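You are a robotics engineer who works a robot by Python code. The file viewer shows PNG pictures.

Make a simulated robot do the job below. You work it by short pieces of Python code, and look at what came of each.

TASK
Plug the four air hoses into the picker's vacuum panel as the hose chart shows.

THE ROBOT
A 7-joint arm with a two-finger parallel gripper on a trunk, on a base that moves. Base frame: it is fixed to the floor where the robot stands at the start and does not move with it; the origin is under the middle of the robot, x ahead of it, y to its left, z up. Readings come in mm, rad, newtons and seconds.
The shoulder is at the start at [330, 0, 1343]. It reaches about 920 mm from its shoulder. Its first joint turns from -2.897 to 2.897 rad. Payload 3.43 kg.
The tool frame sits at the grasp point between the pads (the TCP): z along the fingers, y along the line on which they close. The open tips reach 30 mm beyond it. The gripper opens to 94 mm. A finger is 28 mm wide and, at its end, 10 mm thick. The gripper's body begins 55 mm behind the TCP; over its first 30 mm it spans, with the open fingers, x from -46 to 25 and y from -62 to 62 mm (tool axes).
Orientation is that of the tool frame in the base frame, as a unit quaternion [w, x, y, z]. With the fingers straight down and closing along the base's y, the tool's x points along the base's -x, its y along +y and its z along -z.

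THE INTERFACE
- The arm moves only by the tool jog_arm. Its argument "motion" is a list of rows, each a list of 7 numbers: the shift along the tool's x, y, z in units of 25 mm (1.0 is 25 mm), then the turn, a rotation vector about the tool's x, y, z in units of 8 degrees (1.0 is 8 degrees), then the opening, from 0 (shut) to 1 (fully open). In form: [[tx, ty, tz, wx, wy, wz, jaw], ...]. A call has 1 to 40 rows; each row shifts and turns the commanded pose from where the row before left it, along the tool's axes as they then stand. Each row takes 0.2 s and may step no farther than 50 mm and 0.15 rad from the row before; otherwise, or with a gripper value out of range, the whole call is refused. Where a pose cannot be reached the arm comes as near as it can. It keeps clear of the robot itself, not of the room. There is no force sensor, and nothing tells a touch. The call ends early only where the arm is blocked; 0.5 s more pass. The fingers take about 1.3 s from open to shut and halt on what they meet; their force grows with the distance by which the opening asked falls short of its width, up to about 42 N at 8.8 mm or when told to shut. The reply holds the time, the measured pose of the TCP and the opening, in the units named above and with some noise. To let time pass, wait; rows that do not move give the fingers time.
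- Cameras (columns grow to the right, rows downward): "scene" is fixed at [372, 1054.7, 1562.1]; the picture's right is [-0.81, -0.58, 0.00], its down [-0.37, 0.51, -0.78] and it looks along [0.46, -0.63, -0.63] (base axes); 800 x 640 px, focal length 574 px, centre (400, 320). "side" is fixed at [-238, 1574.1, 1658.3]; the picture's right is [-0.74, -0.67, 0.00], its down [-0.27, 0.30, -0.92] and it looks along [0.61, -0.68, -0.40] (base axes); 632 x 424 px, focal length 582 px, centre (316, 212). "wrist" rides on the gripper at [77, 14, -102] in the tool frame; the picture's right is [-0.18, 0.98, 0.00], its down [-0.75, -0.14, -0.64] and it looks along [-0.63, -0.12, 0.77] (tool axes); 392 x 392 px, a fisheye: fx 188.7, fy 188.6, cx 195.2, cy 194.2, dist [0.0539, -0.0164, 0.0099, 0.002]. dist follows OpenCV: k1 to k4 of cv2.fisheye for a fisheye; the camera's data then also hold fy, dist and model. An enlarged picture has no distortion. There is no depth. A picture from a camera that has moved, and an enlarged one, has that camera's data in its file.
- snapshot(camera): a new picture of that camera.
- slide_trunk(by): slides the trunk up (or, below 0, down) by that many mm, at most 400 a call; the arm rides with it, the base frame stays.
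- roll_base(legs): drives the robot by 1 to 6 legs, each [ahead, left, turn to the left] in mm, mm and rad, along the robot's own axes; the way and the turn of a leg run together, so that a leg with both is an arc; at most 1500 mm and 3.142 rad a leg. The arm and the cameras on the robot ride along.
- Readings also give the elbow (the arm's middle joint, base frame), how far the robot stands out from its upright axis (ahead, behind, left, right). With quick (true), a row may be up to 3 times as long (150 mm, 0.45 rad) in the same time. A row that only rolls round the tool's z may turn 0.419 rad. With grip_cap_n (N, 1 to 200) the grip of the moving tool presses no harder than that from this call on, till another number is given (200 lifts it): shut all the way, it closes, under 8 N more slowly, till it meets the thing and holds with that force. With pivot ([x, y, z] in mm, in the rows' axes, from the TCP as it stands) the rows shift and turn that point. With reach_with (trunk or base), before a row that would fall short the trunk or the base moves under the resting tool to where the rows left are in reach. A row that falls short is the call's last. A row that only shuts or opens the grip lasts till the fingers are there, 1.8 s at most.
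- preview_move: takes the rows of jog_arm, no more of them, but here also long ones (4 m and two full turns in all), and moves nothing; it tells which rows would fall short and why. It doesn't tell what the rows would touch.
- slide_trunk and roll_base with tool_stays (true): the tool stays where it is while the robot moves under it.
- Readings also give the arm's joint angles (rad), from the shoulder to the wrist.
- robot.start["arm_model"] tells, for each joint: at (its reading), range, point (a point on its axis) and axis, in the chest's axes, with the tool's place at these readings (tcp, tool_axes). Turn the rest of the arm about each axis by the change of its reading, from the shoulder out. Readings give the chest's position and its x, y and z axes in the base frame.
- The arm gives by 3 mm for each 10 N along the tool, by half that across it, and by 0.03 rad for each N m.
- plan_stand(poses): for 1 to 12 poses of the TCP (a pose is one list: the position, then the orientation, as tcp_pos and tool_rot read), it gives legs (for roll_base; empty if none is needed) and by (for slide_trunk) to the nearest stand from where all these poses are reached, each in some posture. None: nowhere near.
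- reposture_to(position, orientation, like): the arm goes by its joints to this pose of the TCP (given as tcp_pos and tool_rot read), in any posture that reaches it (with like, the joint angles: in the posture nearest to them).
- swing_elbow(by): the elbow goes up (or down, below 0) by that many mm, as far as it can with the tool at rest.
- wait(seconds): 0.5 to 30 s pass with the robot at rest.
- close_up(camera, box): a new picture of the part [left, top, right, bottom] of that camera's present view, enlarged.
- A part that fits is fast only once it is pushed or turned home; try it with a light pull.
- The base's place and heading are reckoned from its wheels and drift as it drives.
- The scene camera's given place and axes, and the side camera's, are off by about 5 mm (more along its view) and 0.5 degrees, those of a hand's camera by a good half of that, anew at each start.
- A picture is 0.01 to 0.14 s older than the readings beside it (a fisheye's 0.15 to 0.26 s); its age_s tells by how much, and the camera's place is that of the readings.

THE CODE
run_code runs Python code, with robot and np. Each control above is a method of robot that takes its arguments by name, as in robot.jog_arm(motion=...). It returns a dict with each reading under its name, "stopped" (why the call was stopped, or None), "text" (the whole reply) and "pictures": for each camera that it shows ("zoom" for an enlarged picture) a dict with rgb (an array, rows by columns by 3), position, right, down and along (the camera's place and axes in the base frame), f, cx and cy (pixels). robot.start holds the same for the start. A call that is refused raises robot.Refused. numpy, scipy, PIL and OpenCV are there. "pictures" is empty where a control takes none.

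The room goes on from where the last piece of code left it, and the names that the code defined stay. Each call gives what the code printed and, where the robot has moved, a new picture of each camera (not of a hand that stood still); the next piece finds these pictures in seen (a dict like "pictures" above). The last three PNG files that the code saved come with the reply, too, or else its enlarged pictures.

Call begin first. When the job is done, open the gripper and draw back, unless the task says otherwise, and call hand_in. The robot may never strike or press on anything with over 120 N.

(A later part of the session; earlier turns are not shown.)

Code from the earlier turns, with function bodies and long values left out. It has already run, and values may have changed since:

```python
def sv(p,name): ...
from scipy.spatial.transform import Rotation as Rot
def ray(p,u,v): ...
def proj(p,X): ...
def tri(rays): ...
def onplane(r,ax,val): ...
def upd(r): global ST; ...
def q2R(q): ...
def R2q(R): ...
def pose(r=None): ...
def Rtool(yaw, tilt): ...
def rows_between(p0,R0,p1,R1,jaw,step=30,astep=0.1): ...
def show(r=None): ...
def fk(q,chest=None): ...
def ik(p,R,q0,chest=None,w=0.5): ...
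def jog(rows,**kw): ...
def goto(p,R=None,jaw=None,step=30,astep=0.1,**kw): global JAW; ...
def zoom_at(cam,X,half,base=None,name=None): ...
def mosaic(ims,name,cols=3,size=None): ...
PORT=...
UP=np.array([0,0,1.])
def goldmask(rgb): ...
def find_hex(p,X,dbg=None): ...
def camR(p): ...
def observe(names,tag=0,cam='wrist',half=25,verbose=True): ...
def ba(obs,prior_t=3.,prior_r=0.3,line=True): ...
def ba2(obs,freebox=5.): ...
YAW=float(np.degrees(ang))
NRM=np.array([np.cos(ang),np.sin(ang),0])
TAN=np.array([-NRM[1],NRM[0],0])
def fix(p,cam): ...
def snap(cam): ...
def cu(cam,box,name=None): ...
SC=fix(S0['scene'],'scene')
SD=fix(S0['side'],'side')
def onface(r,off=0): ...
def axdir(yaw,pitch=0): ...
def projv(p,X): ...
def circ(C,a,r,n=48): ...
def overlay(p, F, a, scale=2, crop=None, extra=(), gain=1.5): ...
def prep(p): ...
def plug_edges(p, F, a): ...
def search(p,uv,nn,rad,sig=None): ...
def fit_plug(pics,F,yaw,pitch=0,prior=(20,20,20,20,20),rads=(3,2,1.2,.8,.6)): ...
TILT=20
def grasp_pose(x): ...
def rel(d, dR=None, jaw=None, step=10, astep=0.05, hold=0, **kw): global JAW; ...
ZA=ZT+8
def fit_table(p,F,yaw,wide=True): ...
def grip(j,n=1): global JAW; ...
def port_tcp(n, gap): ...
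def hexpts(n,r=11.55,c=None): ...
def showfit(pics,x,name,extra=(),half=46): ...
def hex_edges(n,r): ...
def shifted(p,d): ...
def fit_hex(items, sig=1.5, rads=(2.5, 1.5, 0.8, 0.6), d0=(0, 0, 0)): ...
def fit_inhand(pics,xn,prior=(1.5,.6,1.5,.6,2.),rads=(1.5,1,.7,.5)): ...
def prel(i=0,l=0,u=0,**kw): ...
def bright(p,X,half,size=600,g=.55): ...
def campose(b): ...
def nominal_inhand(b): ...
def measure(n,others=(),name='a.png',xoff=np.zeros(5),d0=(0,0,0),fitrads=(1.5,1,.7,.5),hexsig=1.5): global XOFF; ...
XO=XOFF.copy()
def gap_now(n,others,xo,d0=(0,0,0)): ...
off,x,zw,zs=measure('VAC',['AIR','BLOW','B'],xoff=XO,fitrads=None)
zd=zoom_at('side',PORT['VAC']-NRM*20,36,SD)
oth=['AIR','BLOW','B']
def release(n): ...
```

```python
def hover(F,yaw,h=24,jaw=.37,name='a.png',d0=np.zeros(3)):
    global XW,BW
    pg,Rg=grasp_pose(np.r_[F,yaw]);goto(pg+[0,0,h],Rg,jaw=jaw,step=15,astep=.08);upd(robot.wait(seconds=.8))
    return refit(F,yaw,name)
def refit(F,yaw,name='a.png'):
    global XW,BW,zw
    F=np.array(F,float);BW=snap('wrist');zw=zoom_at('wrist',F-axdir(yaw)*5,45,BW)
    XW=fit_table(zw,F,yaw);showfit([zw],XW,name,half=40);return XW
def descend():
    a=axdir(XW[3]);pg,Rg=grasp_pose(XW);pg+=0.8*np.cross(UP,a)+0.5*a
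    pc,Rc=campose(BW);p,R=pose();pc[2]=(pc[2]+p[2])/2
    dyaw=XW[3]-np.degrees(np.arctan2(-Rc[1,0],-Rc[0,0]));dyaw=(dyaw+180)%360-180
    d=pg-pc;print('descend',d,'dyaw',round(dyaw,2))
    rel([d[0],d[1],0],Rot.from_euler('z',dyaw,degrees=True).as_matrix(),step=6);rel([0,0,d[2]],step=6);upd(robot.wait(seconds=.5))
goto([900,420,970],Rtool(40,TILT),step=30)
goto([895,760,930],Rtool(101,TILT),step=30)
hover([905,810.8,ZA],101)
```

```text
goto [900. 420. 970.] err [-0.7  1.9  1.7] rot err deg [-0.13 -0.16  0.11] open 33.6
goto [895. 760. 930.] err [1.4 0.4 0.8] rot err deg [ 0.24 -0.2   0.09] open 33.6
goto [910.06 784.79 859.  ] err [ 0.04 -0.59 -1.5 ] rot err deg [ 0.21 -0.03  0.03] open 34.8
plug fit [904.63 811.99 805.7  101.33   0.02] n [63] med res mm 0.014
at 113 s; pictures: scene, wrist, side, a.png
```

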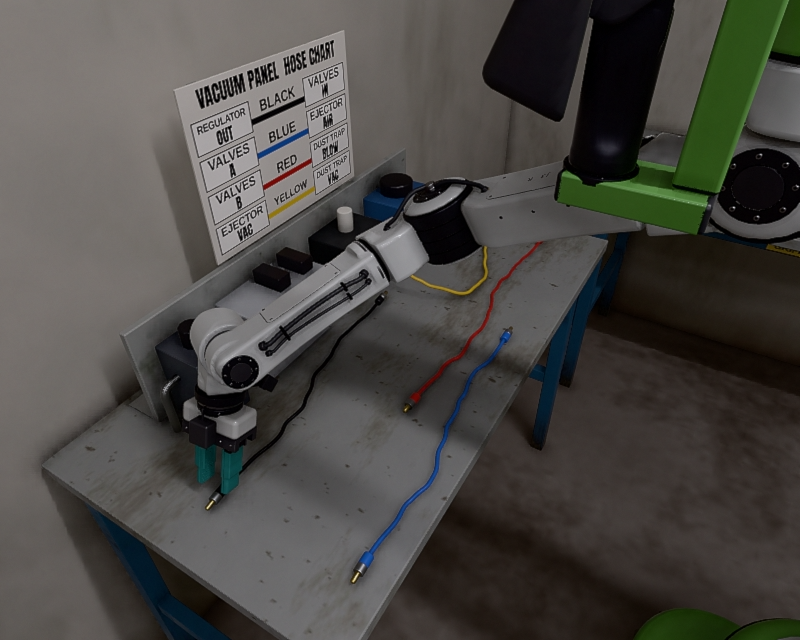

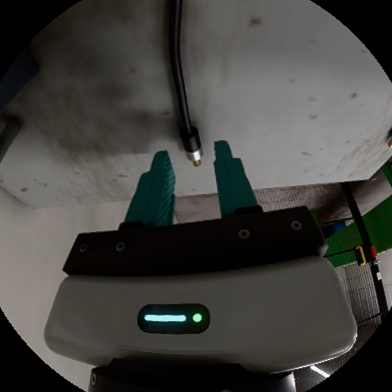

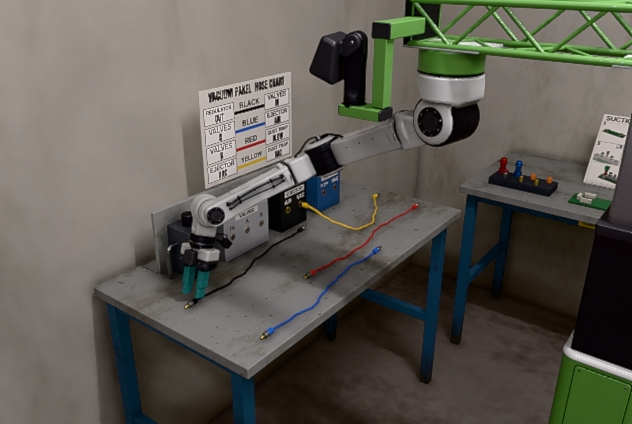

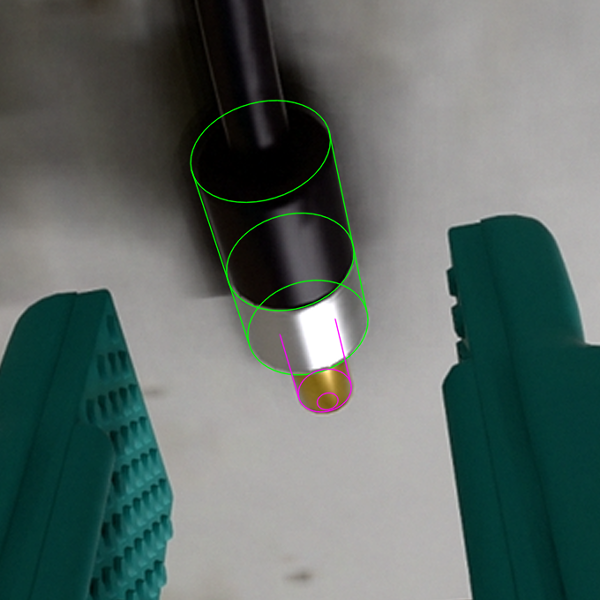

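```python
def fit_table(p,F,yaw,wide=True):
    F=np.array(F,float);F[2]=ZA
    x=fit_plug([p],F,yaw,0,prior=(20,20,.05,20,.1),rads=(4,3,2,1.2,.8,.6) if wide else (2,1.2,.8,.6))
    x[:3]=onplane((p['position'],x[:3]-p['position']),2,ZA);x[4]=0;print('on table',x);return x
refit([905,810,ZA],101)
descend();grip(0.0)
rel([0,0,40],step=8);upd(robot.wait(seconds=.5))
def check_inhand(name='b.png',xo=np.array([.8,-.9,0,-.3,0])):
    b=snap('wrist');xn=nominal_inhand(b);a=axdir(xn[3]);xn[:3]+=np.array([a,np.cross(UP,a),UP]).T@xo[:3];xn[3:]+=xo[3:]
    zw=zoom_at('wrist',xn[:3]-a*5,40,b);zs=zoom_at('scene',xn[:3],54,SC);showfit([zw,zs],xn,name,half=40)
check_inhand()
```

```text
plug fit [904.63 811.91 805.75 101.32   0.01] n [64] med res mm 0.015
on table [904.88 808.33 809.   101.32   0.  ]
descend [  0.85   0.31 -22.79] dyaw 0.09
rel [0.85 0.31 0.  ] moved [-0.3  0.2 -0.6] now [909.9 784.3 857.1] open 34.8
rel [  0.     0.   -22.79] moved [  0.8   0.4 -20.5] now [910.7 784.7 836.6] open 34.8
opening 14.1 [910.4, 783.9, 836.1]
rel [ 0.  0. 40.] moved [-1.2  1.2 39. ] now [909.2 785.1 875.1] open 14.1
at 119 s; pictures: scene, wrist, side, a.png, b.png
```

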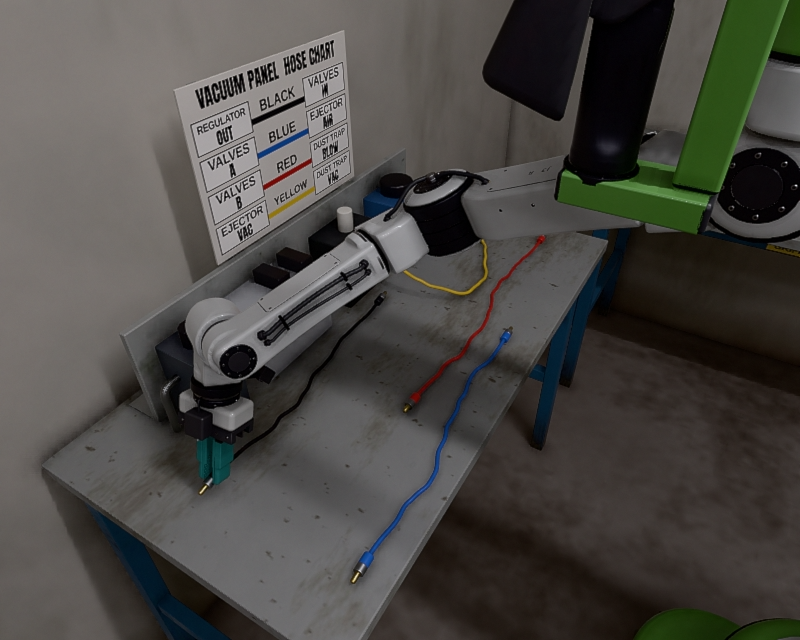

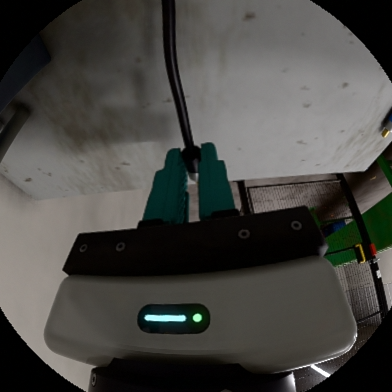

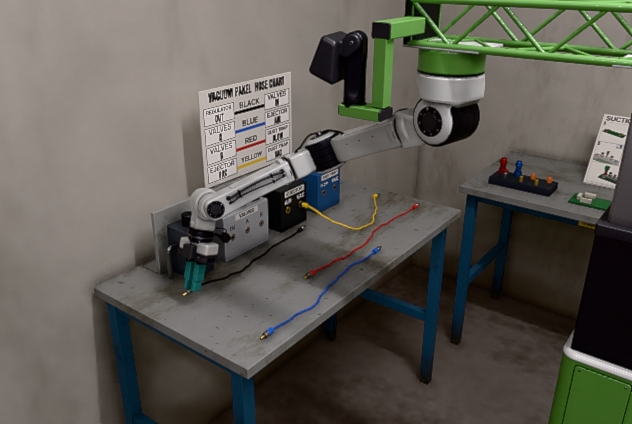

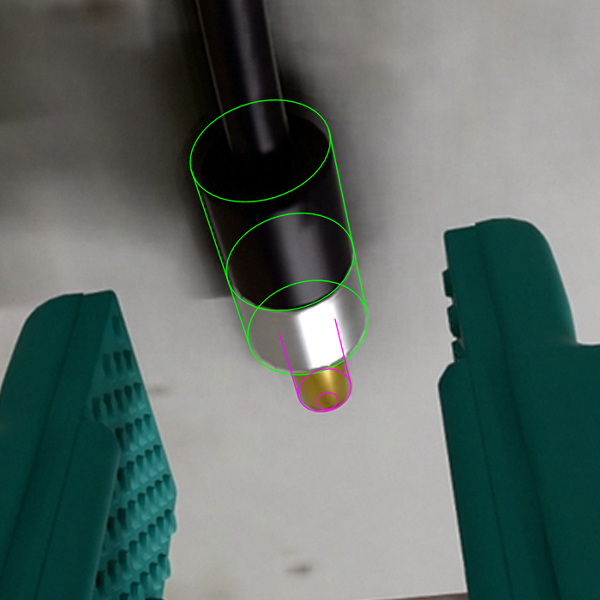

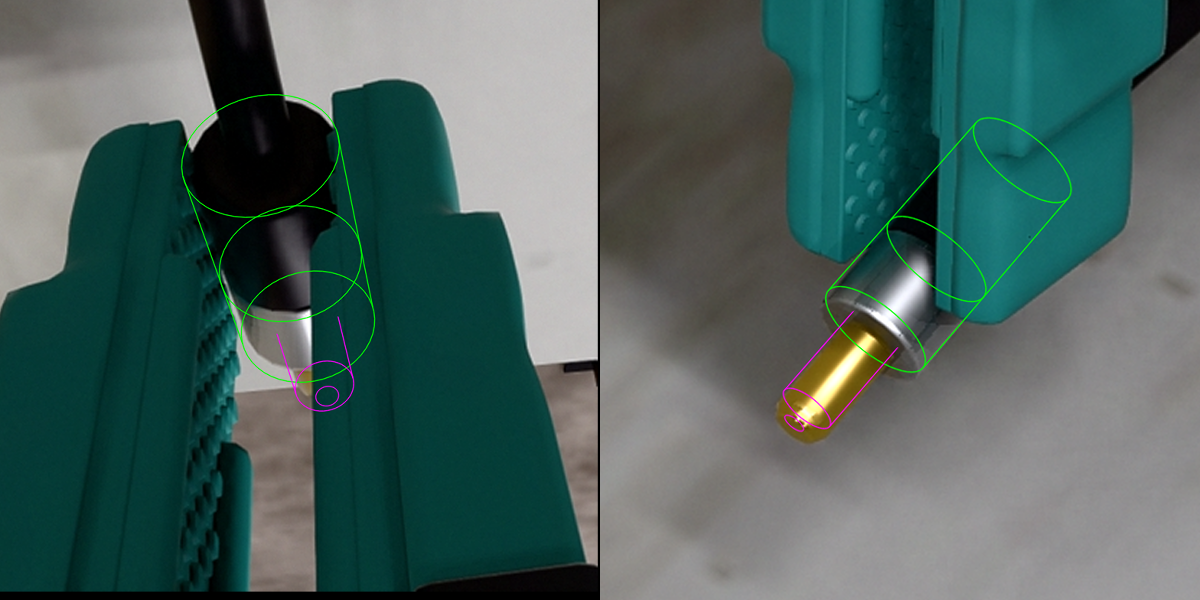

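```python
goto([760,800,930],Rtool(115,TILT),step=15,astep=.07)
goto([715,850,960],Rtool(120,TILT),step=12,astep=.07);upd(robot.wait(seconds=.5));show()
```

```text
goto [760. 800. 930.] err [ 2.1 -0.6  0.7] rot err deg [-0.16  0.05 -0.1 ] open 14.1
goto [715. 850. 960.] err [-0.8  0.8 -0.4] rot err deg [0.18 0.26 0.01] open 14.1
clock 123.6; tcp_pos [714.6, 850.5, 959.6]; tool_rot [-0.087, 0.852, -0.494, -0.152]; opening 14.1; joint angles [0.208, 1.267, -1.841, 1.888, 1.293, -1.08, -0.281]; elbow [740.1, 453.8, 1222.8]; trunk travel left (down, up) [-538.0, 72.0]; robot x, y, heading [58.3, 425.5, 0.093]; chest position [389.1, 458.4, 1343.4];
at 124 s; pictures: scene, wrist, side
```

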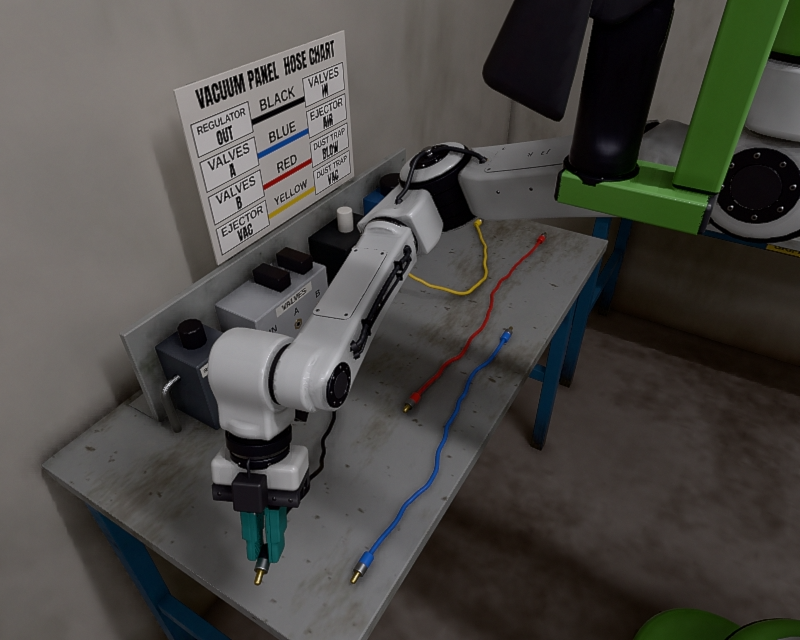

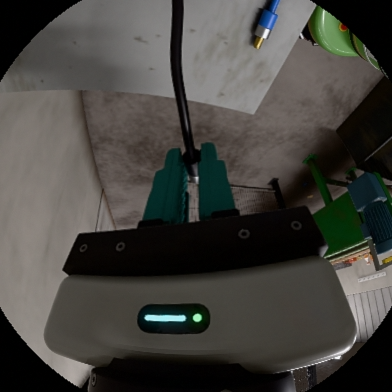

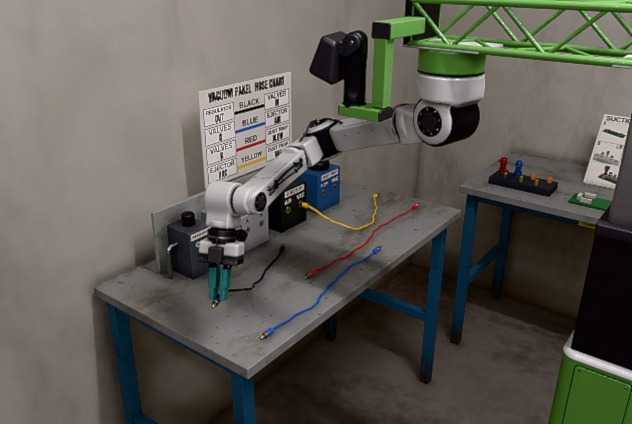

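```python
goto([700,865,1000],Rtool(120,TILT),step=10,astep=.07)
goto([760,800,950],Rtool(70,TILT),step=15,astep=.07)
goto([860,700,915],Rtool(YAW+10,TILT),step=15,astep=.07)
goto(port_tcp('OUT',18)+[0,0,1.5],Rtool(YAW,TILT),step=12);upd(robot.wait(seconds=1))
off,x,zw,zs=measure('OUT',['IN','A','B'],xoff=np.array([.8,-.9,-1.5,-.3,-1]),fitrads=(2,1.5,1,.7,.5))
```

```text
goto [ 700.  865. 1000.] err [-0.6  0.6  1.4] rot err deg [-0.11  0.01 -0.04] open 14.1
goto [760. 800. 950.] err [-0.1  0.5 -1.4] rot err deg [0.21 0.16 0.1 ] open 14.1
goto [860. 700. 915.] err [ 0.7 -0.8  2. ] rot err deg [ 0.   -0.1   0.23] open 14.0
goto [956.96 666.62 903.08] err [ 0.14 -0.02  0.42] rot err deg [-0.03 -0.3  -0.18] open 14.5
hex fit ['OUT', 'IN', 'A', 'B'] shift [-1.42 -0.72  0.28] r 11.97 n [5, 30, 30, 30] med 0.063
hex fit ['OUT'] shift [ 0.01 -0.01 -0.16] r 12.05 n [26] med 0.065
in-hand fit: change (fwd,left,up,yaw,pitch) [-0.47 -0.66  1.55 -0.06 -1.23] n [15, 10]
in-hand offset [ 0.33 -1.56  0.05 -0.36 -2.23] | tip rel. to port (in,left,up) [-18.66  -1.57   2.54] yaw -0.43 pitch -1.83 body gap 34.7
at 134 s; pictures: scene, wrist, side, a.png
```

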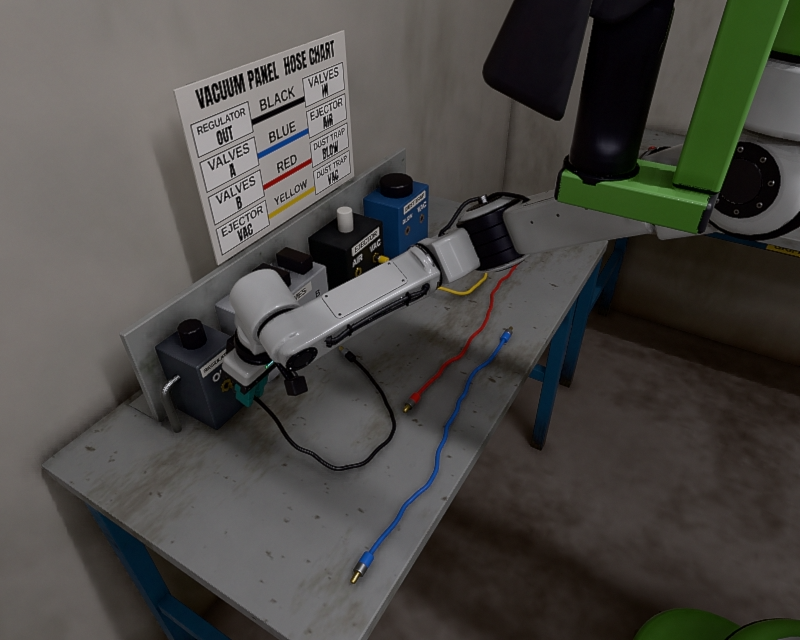

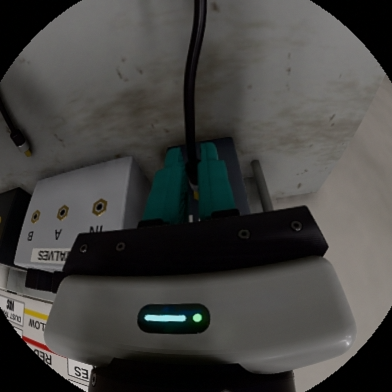

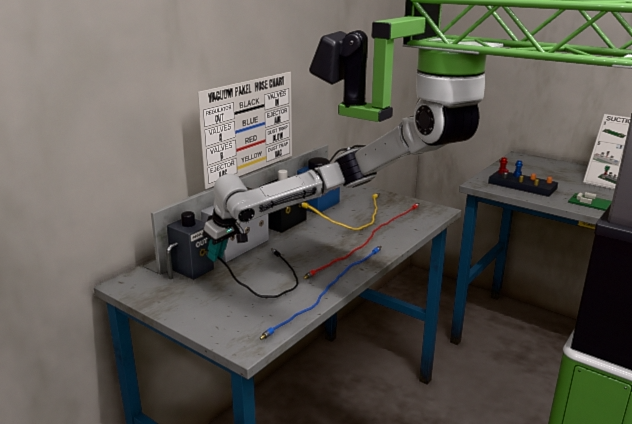

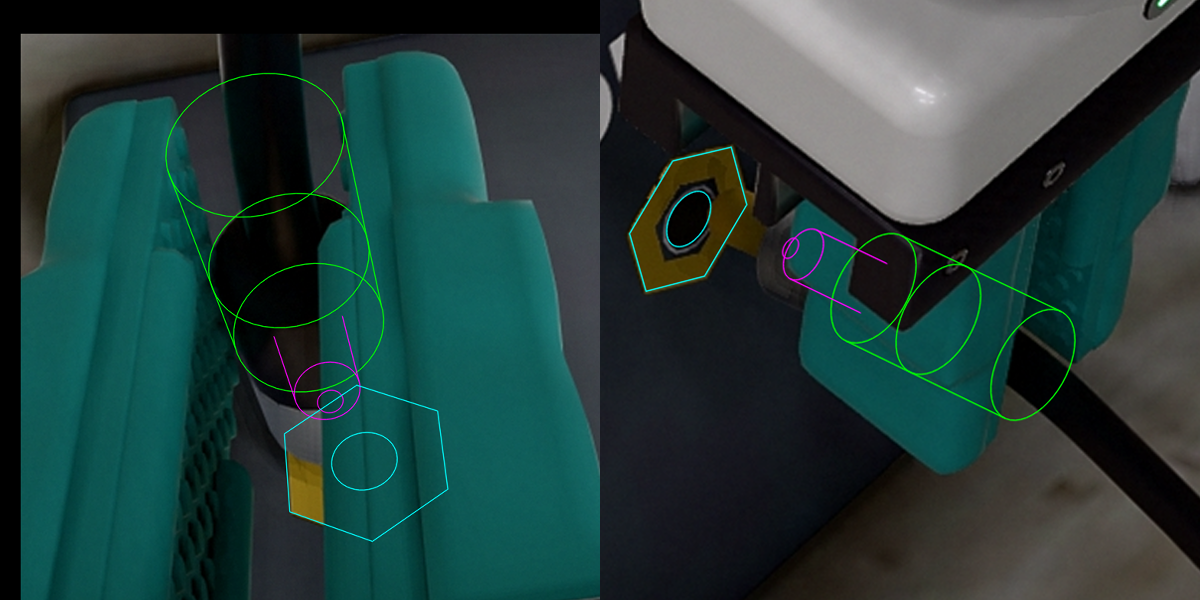

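```python
zd=zoom_at('side',PORT['OUT']-NRM*25,36,SD)
im0=[bright(p,PORT['OUT']-NRM*25,42) for p in (zw,zs,zd)]
prel(-25,step=6);upd(robot.wait(seconds=1))
b=snap('wrist');xn=nominal_inhand(b)
zw=zoom_at('wrist',xn[:3]+NRM*5,40,b);zs=zoom_at('scene',xn[:3],54,SC);zd=zoom_at('side',xn[:3],36,SD)
mosaic(im0+[bright(p,xn[:3],42) for p in (zw,zs,zd)],'a.png');print(xn)
```

```text
rel [-24.9  -2.2   0. ] moved [-25.5  -1.7  -0.6] now [931.8 664.9 902.9] open 14.5
[957.38 667.02 878.27   4.82   0.33]
at 137 s; pictures: scene, wrist, side, a.png
```

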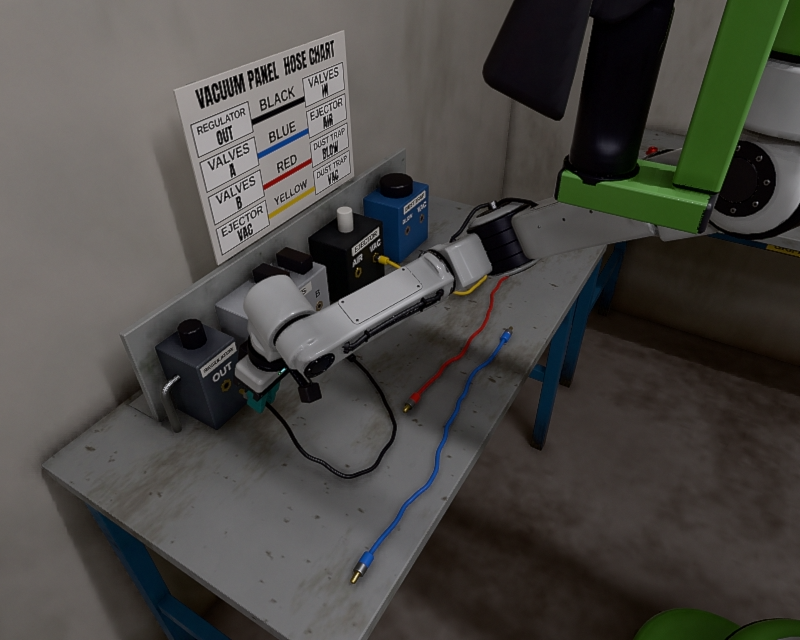

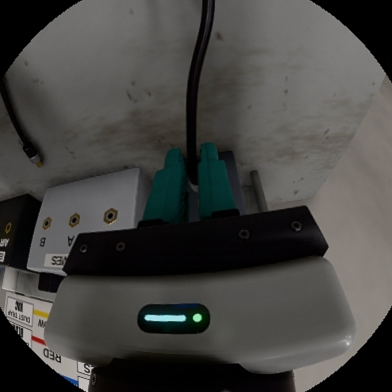

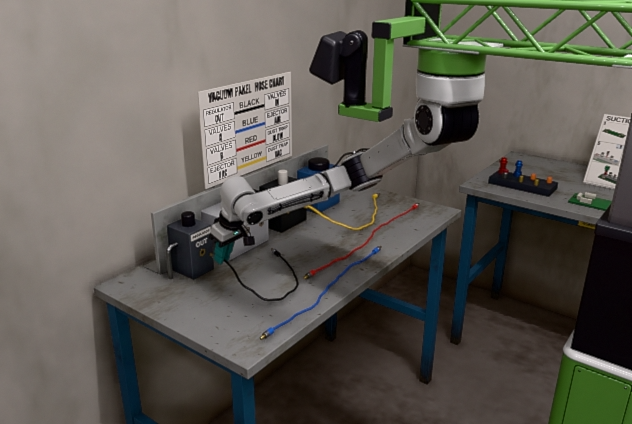

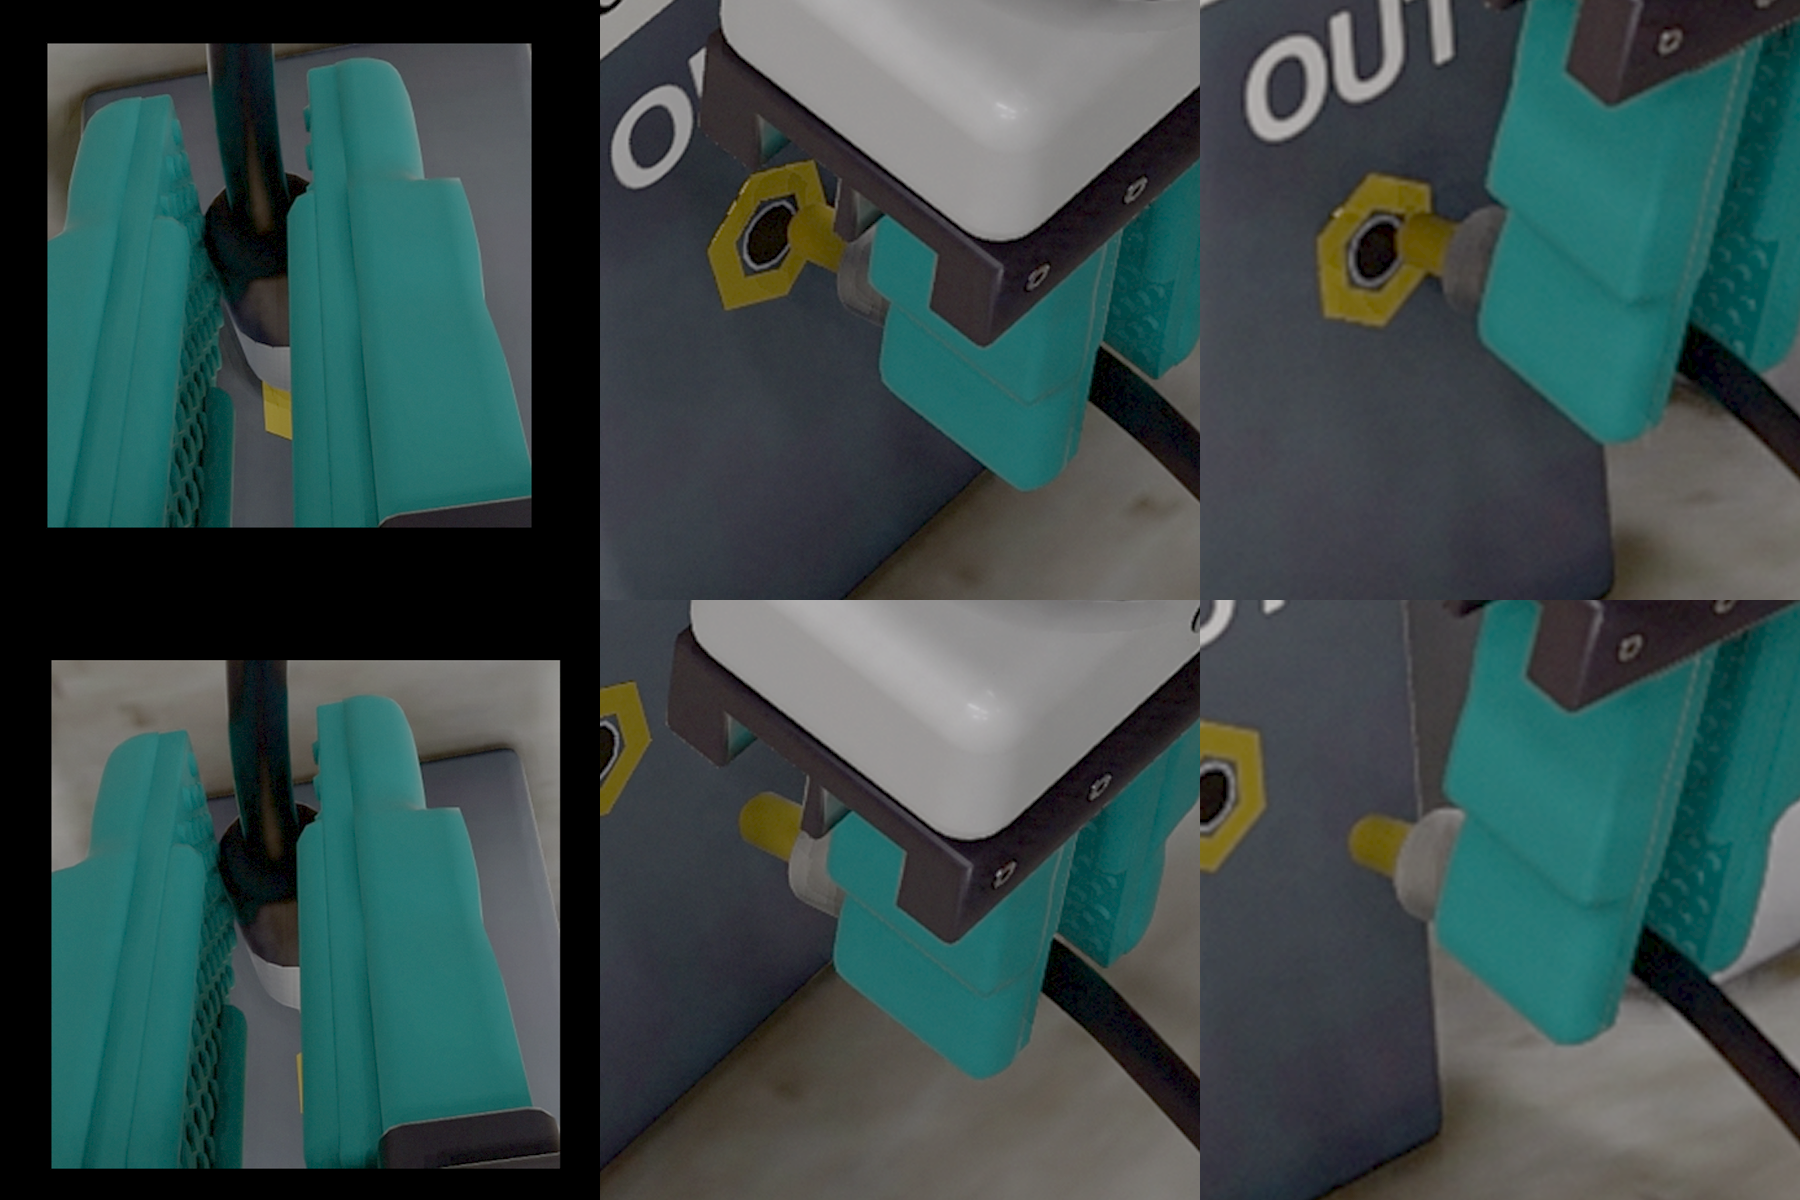

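```python
dw=fit_hex([(zoom_at('wrist',PORT[o],25,b),o) for o in ('IN','A','B')])
zw2=shifted(zw,dw);xn2=xn.copy();xn2[:3]+=dw
# pin-tip centre and collar from the enlarged pictures (mosaic pixel -> picture pixel)
def unb(p,X,half,uv,size=600):
    k=p['f']/((X-p['position'])@p['along']);c=projv(p,X)[0];return c+(np.array(uv)-size/2)*2*half*k/size
rs=ray(zs,*unb(zs,xn[:3],42,(168,222)));rd=ray(zd,*unb(zd,xn[:3],42,(176,243)))
a=axdir(xn2[3]);L=np.cross(UP,a);B=np.array([a,L,UP])
for o,d in (rs,rd):
    X=o+d*((xn2[:3]-0.9*L-o)@L)/(d@L);print('tip centre rel. nominal F',B@(X-xn2[:3]))
x0=xn2.copy();x0[:3]+=B.T@[11,-.9,5.5]
x=fit_inhand([zw2,zs,zd],x0,prior=(3,.4,3,.6,6),rads=(3,2,1.5,1,.7,.5));print(B@(x[:3]-xn2[:3]),x[3:]-xn2[3:])
showfit([zw2,zs,zd],x,'a.png',half=42)
```

```text
hex fit ['IN', 'A', 'B'] shift [ 1.23 -0.44 -1.18] r 11.96 n [30, 30, 30] med 0.075
tip centre rel. nominal F [25.06 -0.9   1.54]
tip centre rel. nominal F [25.33 -0.9   1.11]
in-hand fit: change (fwd,left,up,yaw,pitch) [ 1.79 -0.1  -3.75 -0.75 -2.5 ] n [9, 38, 26]
[12.79 -1.    1.75] [-0.75 -2.5 ]
at 137 s; pictures: a.png
```

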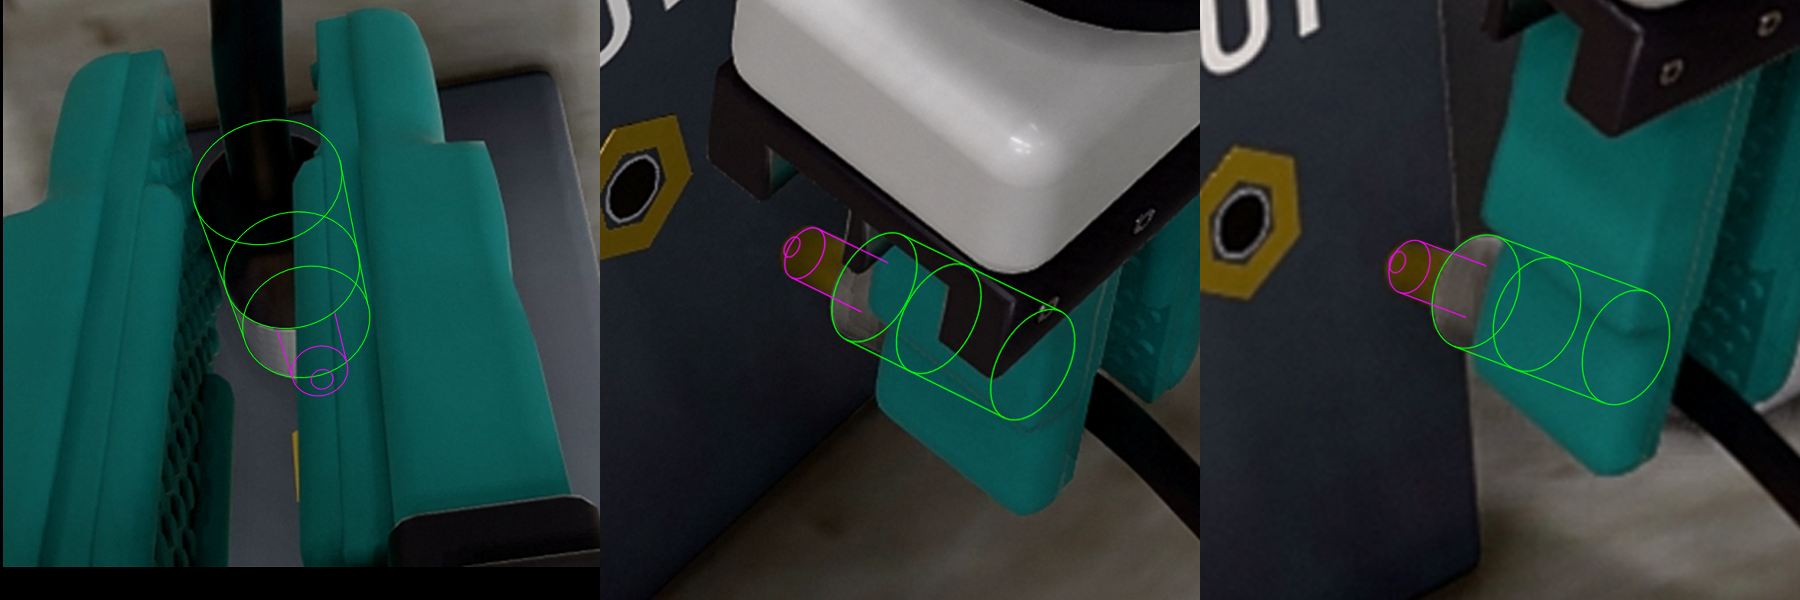

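```python
XO=np.array([12.8,-1.,1.75,-.5,-2.3])
rel([0,0,0],Rot.from_rotvec(-TAN*np.radians(1.9)).as_matrix());upd(robot.wait(seconds=.6))
def inhand_now(xo,b):
    # in-hand offsets are in the nominal plug's own axes
    xn=nominal_inhand(b);a=axdir(*xn[3:]);L=np.cross(UP,a);L/=np.linalg.norm(L);B=np.array([a,L,np.cross(a,L)])
    x=xn.copy();x[:3]+=B.T@xo[:3];x[3:]+=xo[3:];return x,xn,B
def gap_now(n,others,xo,d0=(0,0,0)):
    b=snap('wrist');xn,_,_=inhand_now(xo,b)
    items=[(zoom_at('wrist',PORT[o],25,b),o) for o in others];dw=fit_hex(items,d0=d0);F=xn[:3]+dw-PORT[n];tip=F+13*axdir(*xn[3:])
    g=np.array([-F@NRM,tip@TAN,tip[2]]);print('   body gap, tip left, tip up',g,'yaw',round(xn[3]-YAW,2),'pitch',round(xn[4],2));return g
def measure(n,others=(),name='a.png',xoff=np.zeros(5),d0=(0,0,0),fitrads=(1.5,1,.7,.5),hexsig=1.5,prior=(1.5,.4,1.5,.4,2.),own=True):
    global XOFF
    b=snap('wrist');xn,x00,B=inhand_now(xoff,b);a=B[0]
    zw=zoom_at('wrist',xn[:3]-a*2,38,b);items=([(zw,n)] if own else [])+[(zoom_at('wrist',PORT[o],25,b),o) for o in others]
    zs=zoom_at('scene',PORT[n]-NRM*20,54,SC);zd=zoom_at('side',PORT[n]-NRM*20,36,SD)
    dw=fit_hex(items,d0=d0,sig=hexsig)
    if n not in FIXS: FIXS[n]=(fit_hex([(zs,n)],sig=.7),fit_hex([(zd,n)],sig=.7))
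    zw=shifted(zw,dw);zs=shifted(zs,FIXS[n][0]);zd=shifted(zd,FIXS[n][1]);xn[:3]+=dw
    x=fit_inhand([zw,zs,zd],xn,prior=prior,rads=fitrads) if fitrads else xn
    XOFF=np.r_[B@(x[:3]-x00[:3]-dw),x[3:]-x00[3:]]
    tip=x[:3]+axdir(*x[3:])*13-PORT[n];off=np.array([tip@NRM+3,tip@TAN,tip[2]])
    print('in-hand offset',XOFF,'| tip rel. to port (in,left,up)',off,'yaw',round(x[3]-YAW,2),'pitch',round(x[4],2),'body gap',round(-(x[:3]-PORT[n])@NRM,1))
    showfit([zw,zs,zd],x,name,[hexpts(n,12),circ(PORT[n],NRM,4.2)],half=42)
    mosaic([bright(p,x[:3]+a*3,30) for p in (zw,zs,zd)],'b.png')
    return off,x,zw,zs
FIXS={}
oth=['IN','A','B'];g=gap_now('OUT',oth,XO)
prel(g[0]-16-12,-g[1],-g[2],step=5);upd(robot.wait(seconds=.8))
off,x,zw,zs=measure('OUT',oth,xoff=XO,own=False)
```

```text
rel [0. 0. 0.] moved [-0.4  2.8  0. ] now [931.7 667.  902.8] open 14.5
hex fit ['IN', 'A', 'B'] shift [ 0.68  0.37 -0.68] r 11.96 n [30, 30, 30] med 0.058
   body gap, tip left, tip up [45.12 -0.82  4.7 ] yaw -0.75 pitch -0.16
rel [16.98  2.32 -4.7 ] moved [17.3  0.2 -4.8] now [948.8 667.2 897.7] open 14.5
hex fit ['IN', 'A', 'B'] shift [-0.17  0.12  0.64] r 11.98 n [30, 30, 30] med 0.053
hex fit ['OUT'] shift [ 0.01  0.04 -0.2 ] r 12.11 n [20] med 0.055
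hex fit ['OUT'] shift [ 0.02 -0.08 -0.03] r 12.07 n [29] med 0.013
in-hand fit: change (fwd,left,up,yaw,pitch) [ 0.09  0.13 -0.07 -0.27 -0.24] n [12, 39, 25]
in-hand offset [12.89 -0.87  1.68 -0.77 -2.54] | tip rel. to port (in,left,up) [-12.13  -0.52   0.71] yaw -1.01 pitch -0.36 body gap 28.1
at 140 s; pictures: scene, wrist, side, a.png, b.png
```

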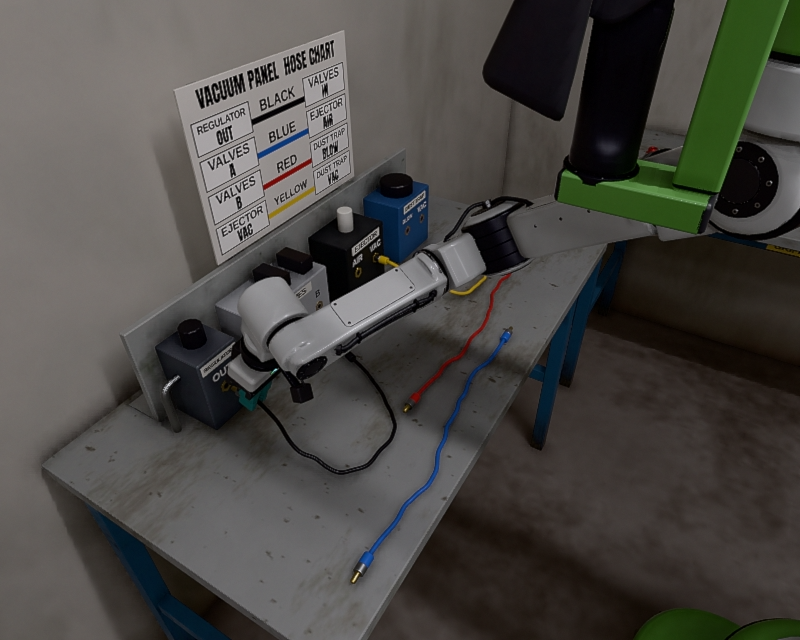

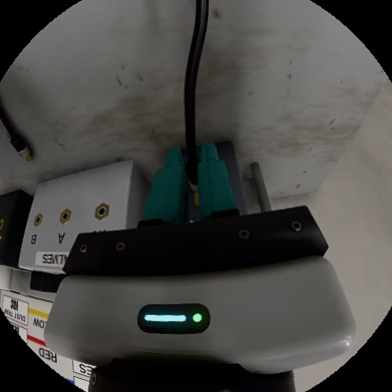

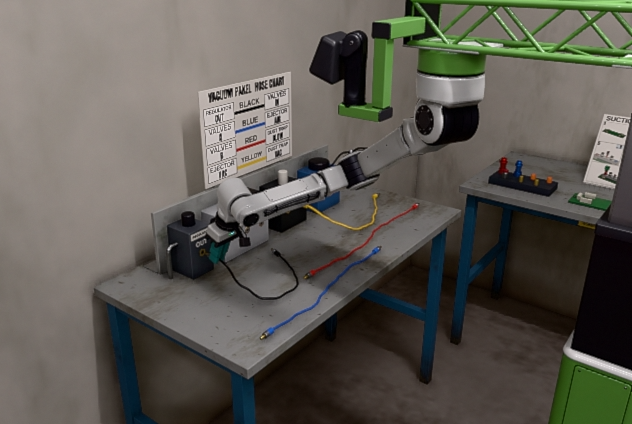

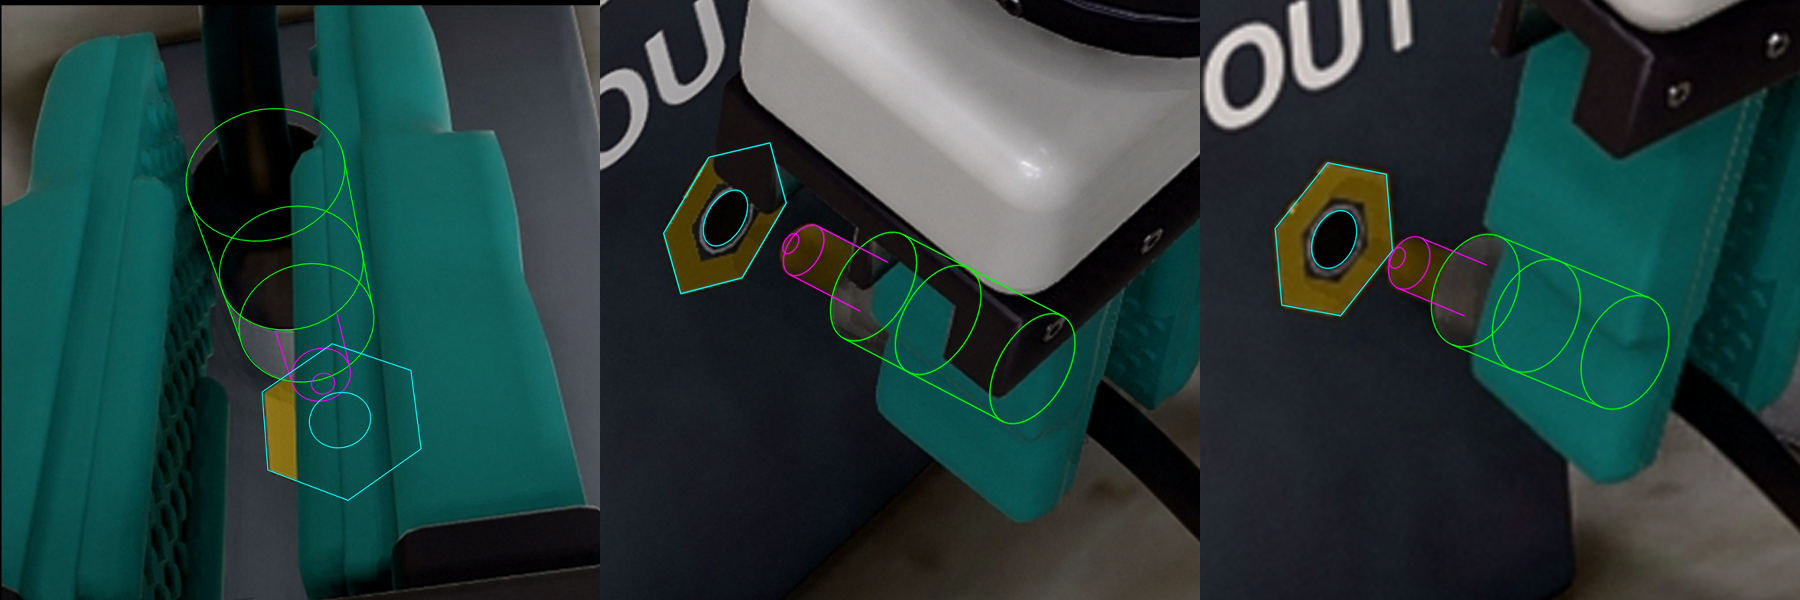

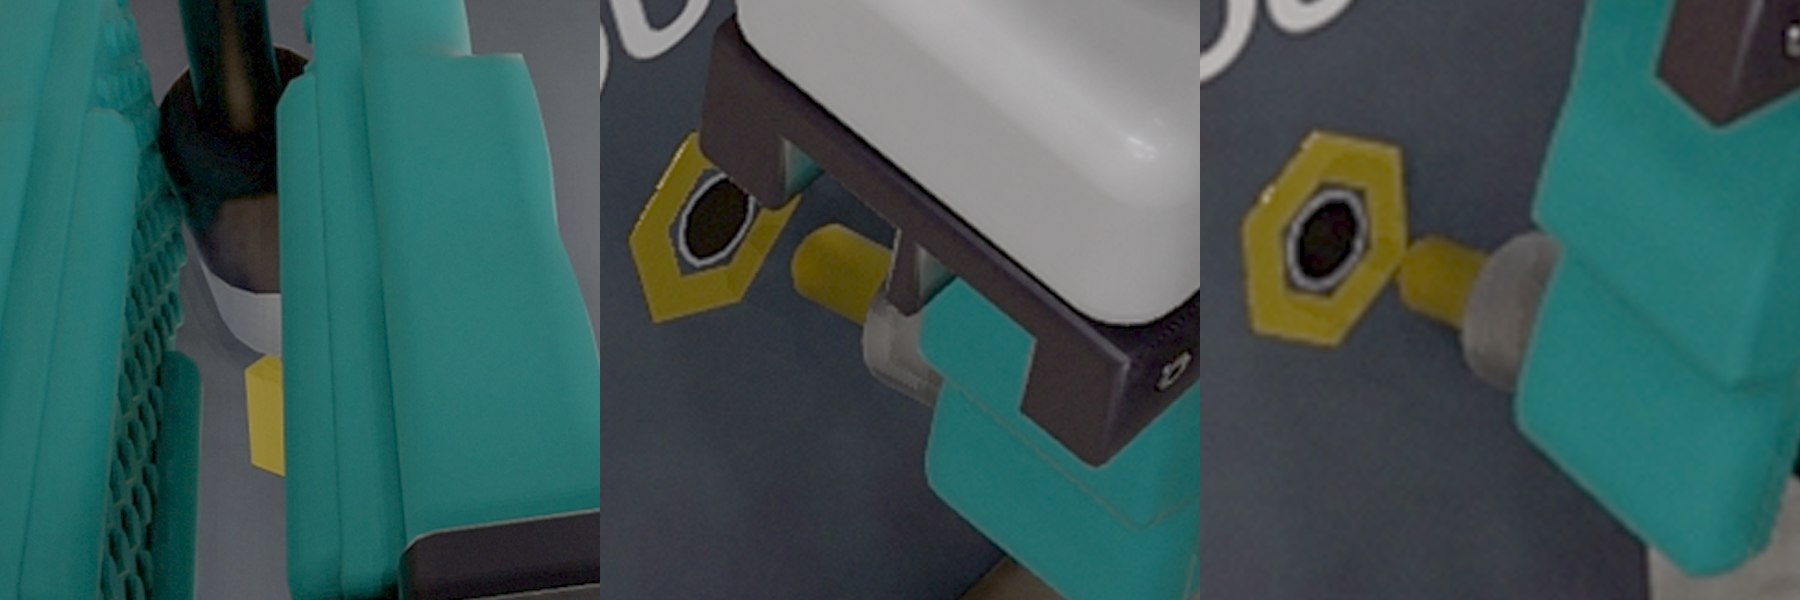

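```python
XO=XOFF.copy()
prel(9,.45,-.6,step=3);upd(robot.wait(seconds=.6));g=gap_now('OUT',oth,XO)
if np.hypot(g[1],g[2])>.4: prel(0,-g[1],-g[2],hold=1)
prel(g[0]-10,step=2);upd(robot.wait(seconds=.6))
off,x,zw,zs=measure('OUT',oth,xoff=XO,own=False,fitrads=None)
```

```text
rel [ 8.93  1.24 -0.6 ] moved [ 8.5  0.6 -1.1] now [957.1 667.9 896.7] open 14.5
hex fit ['IN', 'A', 'B'] shift [ 0.37  0.27 -1.  ] r 11.99 n [30, 30, 30] med 0.051
   body gap, tip left, tip up [19.4   0.14 -0.54] yaw -1.02 pitch -0.44
rel [ 0.01 -0.14  0.54] moved [0. 0. 0.] now [957.4 667.9 897.1] open 14.5
rel [9.37 0.83 0.  ] moved [ 7.6  0.6 -0.5] now [965.  668.5 896.6] open 14.5
hex fit ['IN', 'A', 'B'] shift [-0.95  0.85 -0.09] r 12.0 n [30, 30, 30] med 0.035
in-hand offset [12.89 -0.87  1.68 -0.77 -2.54] | tip rel. to port (in,left,up) [4.73 0.43 0.26] yaw -0.92 pitch -0.37 body gap 11.3
at 144 s; pictures: scene, wrist, side, a.png, b.png
```

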